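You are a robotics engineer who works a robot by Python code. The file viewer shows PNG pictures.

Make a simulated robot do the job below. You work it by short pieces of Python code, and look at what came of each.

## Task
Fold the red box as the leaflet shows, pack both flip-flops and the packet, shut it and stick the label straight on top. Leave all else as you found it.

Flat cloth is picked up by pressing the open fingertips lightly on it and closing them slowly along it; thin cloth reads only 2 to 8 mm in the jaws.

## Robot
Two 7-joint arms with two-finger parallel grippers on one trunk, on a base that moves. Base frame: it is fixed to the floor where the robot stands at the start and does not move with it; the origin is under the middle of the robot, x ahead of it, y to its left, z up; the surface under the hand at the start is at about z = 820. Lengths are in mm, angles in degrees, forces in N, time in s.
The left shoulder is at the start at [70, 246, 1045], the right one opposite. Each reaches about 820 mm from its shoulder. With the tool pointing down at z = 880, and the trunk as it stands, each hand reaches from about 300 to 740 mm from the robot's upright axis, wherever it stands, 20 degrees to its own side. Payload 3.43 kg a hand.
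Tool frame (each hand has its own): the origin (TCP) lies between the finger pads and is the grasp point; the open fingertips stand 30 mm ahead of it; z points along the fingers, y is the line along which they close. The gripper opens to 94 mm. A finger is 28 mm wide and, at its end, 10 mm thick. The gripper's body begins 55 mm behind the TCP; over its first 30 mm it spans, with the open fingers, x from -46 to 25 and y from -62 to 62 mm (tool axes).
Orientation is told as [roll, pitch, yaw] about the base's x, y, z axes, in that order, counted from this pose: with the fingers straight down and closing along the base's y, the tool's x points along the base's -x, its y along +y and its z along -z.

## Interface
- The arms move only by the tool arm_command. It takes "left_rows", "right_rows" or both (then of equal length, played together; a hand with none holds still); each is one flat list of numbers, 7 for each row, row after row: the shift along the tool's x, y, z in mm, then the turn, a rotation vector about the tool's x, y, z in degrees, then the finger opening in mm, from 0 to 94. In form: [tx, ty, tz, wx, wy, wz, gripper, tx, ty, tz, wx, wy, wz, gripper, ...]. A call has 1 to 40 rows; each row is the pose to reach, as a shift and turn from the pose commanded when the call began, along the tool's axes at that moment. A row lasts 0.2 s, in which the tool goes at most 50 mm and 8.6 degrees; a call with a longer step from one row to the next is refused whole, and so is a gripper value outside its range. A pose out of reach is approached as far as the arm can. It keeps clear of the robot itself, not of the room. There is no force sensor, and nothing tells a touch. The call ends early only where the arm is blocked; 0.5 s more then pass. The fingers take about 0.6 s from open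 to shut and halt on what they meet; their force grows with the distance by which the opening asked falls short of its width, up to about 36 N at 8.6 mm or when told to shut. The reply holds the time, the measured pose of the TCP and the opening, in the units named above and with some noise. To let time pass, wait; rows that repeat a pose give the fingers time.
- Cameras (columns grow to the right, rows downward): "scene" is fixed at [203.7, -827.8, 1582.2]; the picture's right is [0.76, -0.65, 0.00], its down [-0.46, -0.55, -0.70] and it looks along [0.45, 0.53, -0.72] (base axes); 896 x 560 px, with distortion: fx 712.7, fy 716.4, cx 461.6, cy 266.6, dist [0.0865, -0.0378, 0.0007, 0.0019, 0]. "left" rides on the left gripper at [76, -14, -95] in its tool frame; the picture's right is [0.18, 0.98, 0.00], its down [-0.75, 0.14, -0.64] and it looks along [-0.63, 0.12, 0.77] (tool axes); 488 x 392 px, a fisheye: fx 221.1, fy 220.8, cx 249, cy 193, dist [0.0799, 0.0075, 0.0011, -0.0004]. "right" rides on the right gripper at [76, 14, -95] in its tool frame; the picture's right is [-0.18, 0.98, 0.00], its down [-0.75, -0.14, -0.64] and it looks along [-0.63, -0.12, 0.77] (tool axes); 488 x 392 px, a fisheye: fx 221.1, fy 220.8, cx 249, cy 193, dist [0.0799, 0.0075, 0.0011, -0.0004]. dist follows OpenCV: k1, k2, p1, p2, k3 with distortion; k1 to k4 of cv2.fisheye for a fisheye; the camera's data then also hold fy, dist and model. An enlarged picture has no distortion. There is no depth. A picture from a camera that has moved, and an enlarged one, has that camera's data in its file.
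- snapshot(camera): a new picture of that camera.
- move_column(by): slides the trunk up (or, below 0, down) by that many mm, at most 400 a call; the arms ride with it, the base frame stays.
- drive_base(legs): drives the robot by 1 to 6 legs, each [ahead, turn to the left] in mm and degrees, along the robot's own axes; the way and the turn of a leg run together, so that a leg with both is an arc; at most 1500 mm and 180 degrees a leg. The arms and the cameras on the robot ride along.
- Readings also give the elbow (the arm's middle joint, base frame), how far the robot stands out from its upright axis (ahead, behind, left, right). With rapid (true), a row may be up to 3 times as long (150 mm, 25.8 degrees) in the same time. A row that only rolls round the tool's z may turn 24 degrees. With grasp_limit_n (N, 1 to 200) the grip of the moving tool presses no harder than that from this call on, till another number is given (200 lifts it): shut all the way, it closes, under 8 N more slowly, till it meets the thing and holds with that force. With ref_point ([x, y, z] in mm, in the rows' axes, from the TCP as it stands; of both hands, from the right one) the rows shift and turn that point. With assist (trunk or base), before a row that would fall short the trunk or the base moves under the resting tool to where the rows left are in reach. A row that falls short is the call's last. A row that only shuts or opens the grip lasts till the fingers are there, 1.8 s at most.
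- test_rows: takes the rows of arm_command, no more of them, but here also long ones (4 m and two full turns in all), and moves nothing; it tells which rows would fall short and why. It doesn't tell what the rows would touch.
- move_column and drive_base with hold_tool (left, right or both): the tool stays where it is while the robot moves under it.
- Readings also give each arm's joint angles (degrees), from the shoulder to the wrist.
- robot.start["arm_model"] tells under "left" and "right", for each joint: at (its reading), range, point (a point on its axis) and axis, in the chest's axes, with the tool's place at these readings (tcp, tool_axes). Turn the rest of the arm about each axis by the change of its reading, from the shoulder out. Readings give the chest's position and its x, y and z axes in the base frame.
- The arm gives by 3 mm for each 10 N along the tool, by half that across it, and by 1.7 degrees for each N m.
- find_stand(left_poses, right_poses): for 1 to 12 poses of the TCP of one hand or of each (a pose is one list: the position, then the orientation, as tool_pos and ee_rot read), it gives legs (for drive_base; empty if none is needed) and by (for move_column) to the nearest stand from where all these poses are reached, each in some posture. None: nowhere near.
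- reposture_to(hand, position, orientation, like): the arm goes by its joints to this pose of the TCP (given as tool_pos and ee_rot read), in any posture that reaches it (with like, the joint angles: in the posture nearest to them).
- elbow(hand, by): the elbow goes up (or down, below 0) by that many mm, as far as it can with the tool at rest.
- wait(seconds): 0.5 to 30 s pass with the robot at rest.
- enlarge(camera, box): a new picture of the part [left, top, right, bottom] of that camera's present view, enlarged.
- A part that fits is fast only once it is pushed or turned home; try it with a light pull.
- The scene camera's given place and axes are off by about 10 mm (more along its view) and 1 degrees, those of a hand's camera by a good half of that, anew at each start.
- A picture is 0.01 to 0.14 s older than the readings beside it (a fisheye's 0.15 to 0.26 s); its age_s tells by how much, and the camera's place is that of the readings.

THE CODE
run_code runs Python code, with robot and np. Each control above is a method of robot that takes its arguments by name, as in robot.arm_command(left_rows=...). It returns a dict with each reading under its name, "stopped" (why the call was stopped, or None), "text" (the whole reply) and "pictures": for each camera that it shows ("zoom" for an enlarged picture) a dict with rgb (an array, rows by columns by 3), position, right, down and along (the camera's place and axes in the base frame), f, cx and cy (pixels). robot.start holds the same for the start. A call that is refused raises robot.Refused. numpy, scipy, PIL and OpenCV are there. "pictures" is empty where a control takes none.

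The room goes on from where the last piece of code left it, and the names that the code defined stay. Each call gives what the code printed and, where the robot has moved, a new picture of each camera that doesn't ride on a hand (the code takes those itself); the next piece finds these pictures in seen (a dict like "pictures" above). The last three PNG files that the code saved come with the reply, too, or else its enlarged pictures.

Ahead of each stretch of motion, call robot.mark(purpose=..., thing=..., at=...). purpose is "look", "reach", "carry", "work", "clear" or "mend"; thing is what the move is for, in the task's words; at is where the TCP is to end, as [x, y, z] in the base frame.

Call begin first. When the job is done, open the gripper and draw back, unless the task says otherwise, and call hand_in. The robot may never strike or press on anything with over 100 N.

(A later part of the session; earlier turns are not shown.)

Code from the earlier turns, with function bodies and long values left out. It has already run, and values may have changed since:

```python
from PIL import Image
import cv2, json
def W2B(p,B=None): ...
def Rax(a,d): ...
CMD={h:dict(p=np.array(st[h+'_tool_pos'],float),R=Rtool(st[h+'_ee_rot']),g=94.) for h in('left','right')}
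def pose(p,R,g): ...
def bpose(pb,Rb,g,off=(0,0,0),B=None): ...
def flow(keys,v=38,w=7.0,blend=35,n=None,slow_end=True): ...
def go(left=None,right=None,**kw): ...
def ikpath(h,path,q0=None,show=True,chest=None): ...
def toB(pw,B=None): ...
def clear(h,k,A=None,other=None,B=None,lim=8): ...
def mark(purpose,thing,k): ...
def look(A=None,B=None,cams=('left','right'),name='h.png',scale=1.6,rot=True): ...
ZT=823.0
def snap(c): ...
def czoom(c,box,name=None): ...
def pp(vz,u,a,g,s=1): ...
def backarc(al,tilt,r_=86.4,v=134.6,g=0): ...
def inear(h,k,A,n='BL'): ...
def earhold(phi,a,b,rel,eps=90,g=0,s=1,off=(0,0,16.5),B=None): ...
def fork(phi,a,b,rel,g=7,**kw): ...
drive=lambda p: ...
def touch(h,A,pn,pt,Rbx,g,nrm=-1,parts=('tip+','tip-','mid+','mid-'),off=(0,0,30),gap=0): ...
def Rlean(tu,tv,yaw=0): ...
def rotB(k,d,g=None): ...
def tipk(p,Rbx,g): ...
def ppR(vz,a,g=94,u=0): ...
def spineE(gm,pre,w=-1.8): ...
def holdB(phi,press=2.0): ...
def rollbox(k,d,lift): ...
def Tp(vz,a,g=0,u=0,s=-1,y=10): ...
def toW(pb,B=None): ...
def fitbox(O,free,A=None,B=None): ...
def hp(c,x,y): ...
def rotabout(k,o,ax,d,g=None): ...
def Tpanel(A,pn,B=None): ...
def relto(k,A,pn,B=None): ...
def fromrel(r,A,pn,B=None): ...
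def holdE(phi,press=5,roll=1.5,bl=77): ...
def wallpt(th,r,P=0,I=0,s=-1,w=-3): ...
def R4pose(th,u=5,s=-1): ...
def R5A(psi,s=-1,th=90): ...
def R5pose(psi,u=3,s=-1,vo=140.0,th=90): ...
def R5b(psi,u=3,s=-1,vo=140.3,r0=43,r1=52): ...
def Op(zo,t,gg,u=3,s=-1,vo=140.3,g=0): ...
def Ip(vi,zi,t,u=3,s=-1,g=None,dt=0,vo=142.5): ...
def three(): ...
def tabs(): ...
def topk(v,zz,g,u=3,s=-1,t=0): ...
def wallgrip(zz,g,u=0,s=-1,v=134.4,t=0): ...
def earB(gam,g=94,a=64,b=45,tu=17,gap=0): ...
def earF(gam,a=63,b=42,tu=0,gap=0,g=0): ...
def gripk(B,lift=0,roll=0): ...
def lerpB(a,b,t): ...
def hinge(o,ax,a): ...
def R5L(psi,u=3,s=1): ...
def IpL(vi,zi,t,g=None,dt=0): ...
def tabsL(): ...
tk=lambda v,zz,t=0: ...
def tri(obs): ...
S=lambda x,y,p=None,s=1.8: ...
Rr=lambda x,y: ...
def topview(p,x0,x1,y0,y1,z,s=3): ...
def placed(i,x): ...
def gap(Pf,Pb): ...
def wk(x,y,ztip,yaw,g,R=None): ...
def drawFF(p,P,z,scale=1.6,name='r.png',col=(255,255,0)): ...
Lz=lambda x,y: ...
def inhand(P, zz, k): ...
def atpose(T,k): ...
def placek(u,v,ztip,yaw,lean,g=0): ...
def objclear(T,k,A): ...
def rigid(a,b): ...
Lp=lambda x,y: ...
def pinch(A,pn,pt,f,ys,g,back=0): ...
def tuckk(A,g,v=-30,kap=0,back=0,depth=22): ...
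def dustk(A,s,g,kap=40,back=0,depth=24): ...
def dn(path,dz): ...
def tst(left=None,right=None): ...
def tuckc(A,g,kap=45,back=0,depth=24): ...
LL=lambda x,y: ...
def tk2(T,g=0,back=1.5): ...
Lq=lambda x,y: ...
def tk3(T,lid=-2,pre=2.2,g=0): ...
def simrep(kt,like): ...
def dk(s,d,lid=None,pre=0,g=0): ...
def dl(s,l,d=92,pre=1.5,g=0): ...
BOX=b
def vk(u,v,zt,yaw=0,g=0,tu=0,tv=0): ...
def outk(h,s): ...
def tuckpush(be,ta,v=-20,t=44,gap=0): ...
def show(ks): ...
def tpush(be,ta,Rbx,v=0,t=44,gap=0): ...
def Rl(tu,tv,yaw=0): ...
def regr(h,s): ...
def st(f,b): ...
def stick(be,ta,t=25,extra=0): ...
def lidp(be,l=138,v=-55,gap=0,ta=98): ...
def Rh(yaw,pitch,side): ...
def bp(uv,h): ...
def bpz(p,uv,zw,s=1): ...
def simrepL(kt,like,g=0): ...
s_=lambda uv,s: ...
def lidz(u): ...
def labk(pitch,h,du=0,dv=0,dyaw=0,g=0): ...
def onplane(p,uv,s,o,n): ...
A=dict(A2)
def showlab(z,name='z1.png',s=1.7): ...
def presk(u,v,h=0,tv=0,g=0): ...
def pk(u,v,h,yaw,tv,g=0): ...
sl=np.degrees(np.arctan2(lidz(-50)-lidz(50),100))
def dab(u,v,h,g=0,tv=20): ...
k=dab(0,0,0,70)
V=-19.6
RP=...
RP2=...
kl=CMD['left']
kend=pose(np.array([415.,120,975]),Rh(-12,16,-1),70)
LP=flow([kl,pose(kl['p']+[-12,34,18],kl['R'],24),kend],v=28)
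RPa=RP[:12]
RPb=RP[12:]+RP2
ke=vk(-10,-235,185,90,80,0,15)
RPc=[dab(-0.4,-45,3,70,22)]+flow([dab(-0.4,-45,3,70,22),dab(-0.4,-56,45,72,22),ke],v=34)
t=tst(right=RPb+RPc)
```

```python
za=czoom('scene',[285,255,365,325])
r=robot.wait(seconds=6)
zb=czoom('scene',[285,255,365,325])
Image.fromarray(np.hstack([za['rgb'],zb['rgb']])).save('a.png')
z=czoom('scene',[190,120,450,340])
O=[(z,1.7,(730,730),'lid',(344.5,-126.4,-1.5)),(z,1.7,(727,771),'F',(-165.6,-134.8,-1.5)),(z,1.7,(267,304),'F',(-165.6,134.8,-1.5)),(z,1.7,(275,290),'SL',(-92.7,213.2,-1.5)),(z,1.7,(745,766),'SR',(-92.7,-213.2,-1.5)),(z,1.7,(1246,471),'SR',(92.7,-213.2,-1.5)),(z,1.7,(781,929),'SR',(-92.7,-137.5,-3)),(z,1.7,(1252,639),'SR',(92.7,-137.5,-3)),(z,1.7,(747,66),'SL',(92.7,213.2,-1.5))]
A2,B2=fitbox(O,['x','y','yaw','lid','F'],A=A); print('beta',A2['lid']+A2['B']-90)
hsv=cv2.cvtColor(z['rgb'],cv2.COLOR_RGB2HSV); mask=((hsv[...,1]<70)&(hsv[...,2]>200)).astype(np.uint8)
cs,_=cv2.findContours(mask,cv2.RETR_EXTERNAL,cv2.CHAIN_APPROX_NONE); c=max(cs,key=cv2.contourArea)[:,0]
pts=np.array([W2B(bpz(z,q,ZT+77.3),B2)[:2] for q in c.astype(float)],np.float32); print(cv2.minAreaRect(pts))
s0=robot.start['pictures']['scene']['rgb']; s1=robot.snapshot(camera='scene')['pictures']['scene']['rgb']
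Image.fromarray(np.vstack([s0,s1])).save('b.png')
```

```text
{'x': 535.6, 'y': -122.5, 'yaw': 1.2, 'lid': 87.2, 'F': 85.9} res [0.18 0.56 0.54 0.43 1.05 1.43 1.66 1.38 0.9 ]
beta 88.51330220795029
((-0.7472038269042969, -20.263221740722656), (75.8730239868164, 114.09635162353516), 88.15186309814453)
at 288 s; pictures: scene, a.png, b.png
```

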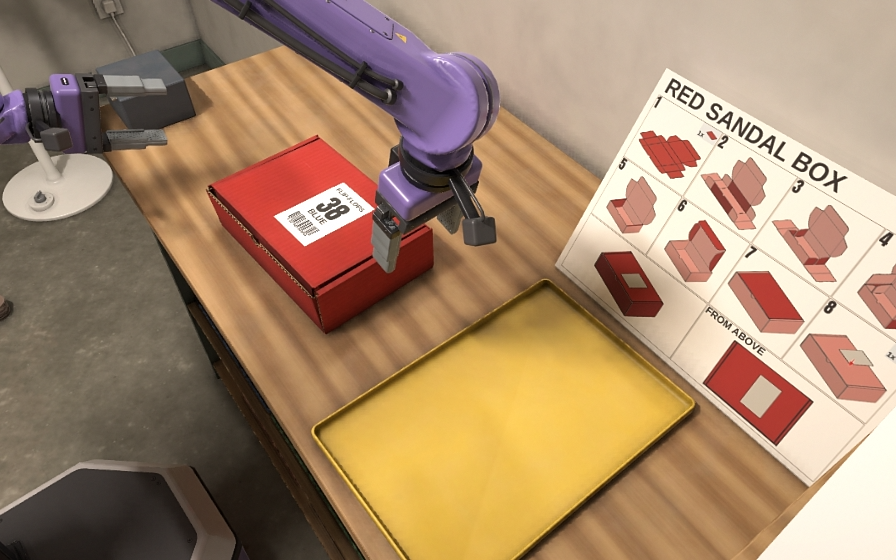

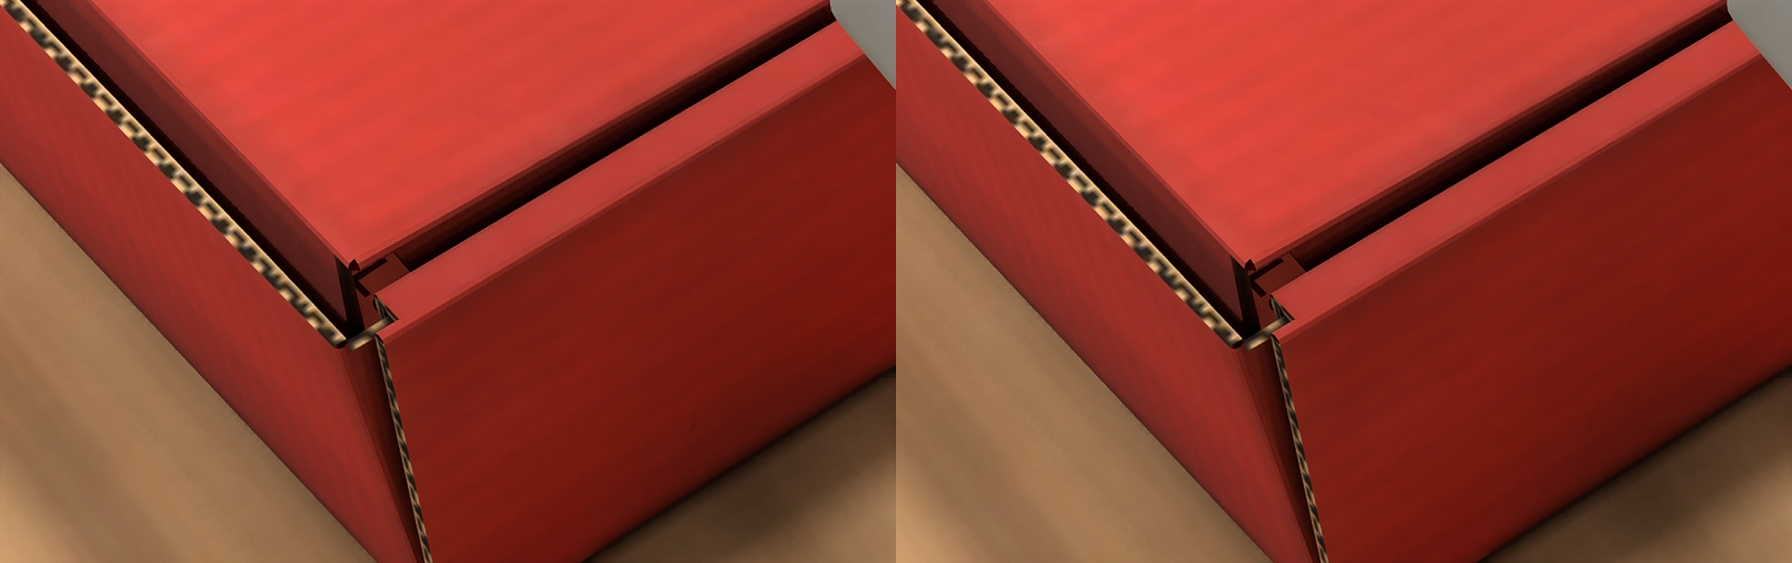

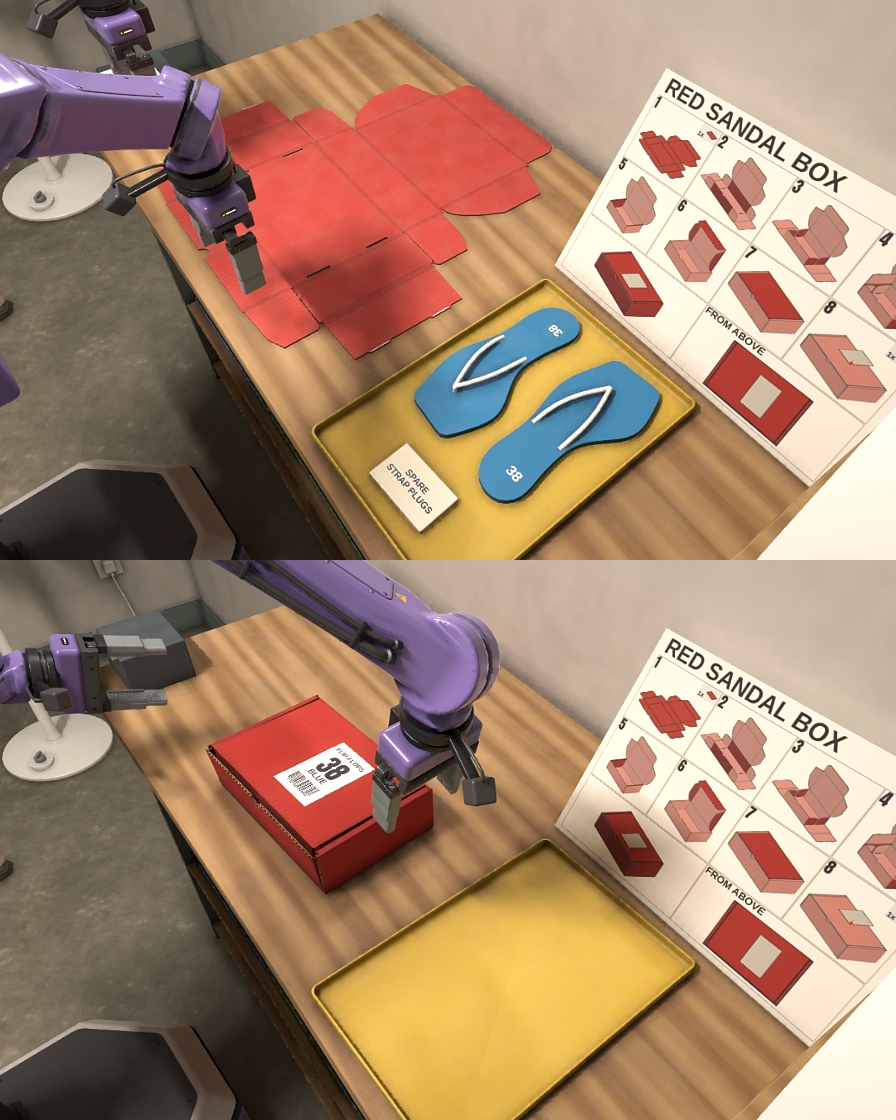

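```python
A=dict(A2); BOX['c']=B2['c'].copy(); BOX['yaw']=B2['yaw']
o=toW([0,0,lidz(0)+0.6]); n_=np.cross(toW([50,0,lidz(50)])-toW([-50,0,lidz(-50)]),toW([0,50,0])-toW([0,0,0])); n_/=np.linalg.norm(n_)
pts=np.array([toB(onplane(z,q,1,o,n_))[:2] for q in c.astype(float)],np.float32); print(cv2.minAreaRect(pts))
for nm,q in[('RL',(860,269)),('RR',(996,386)),('FR',(691,547)),('FL',(558,418)),('lidFR',(730,728)),('lidFL',(301,298)),('lidRL',(753,78)),('lidRR',(1218,458))]:
    print(nm,np.round(toB(onplane(z,q,1.7,o,n_)),1))
```

```text
((-0.9045181274414062, -20.827651977539062), (75.84181213378906, 113.73977661132812), 89.62449645996094)
RL [56.5 16.8 76.3]
RR [ 55.9 -58.7  76.3]
FR [-57.2 -58.2  79.3]
FL [-57.2  17.4  79.3]
lidFR [ -89.  -127.6   80.1]
lidFL [-90.  121.3  80.1]
lidRL [ 88.5 127.9  75.5]
lidRR [  88.2 -130.2   75.5]
at 288 s; pictures: none, as the robot has not moved
```

Request:
hand_in()

```text
Handed in.
```

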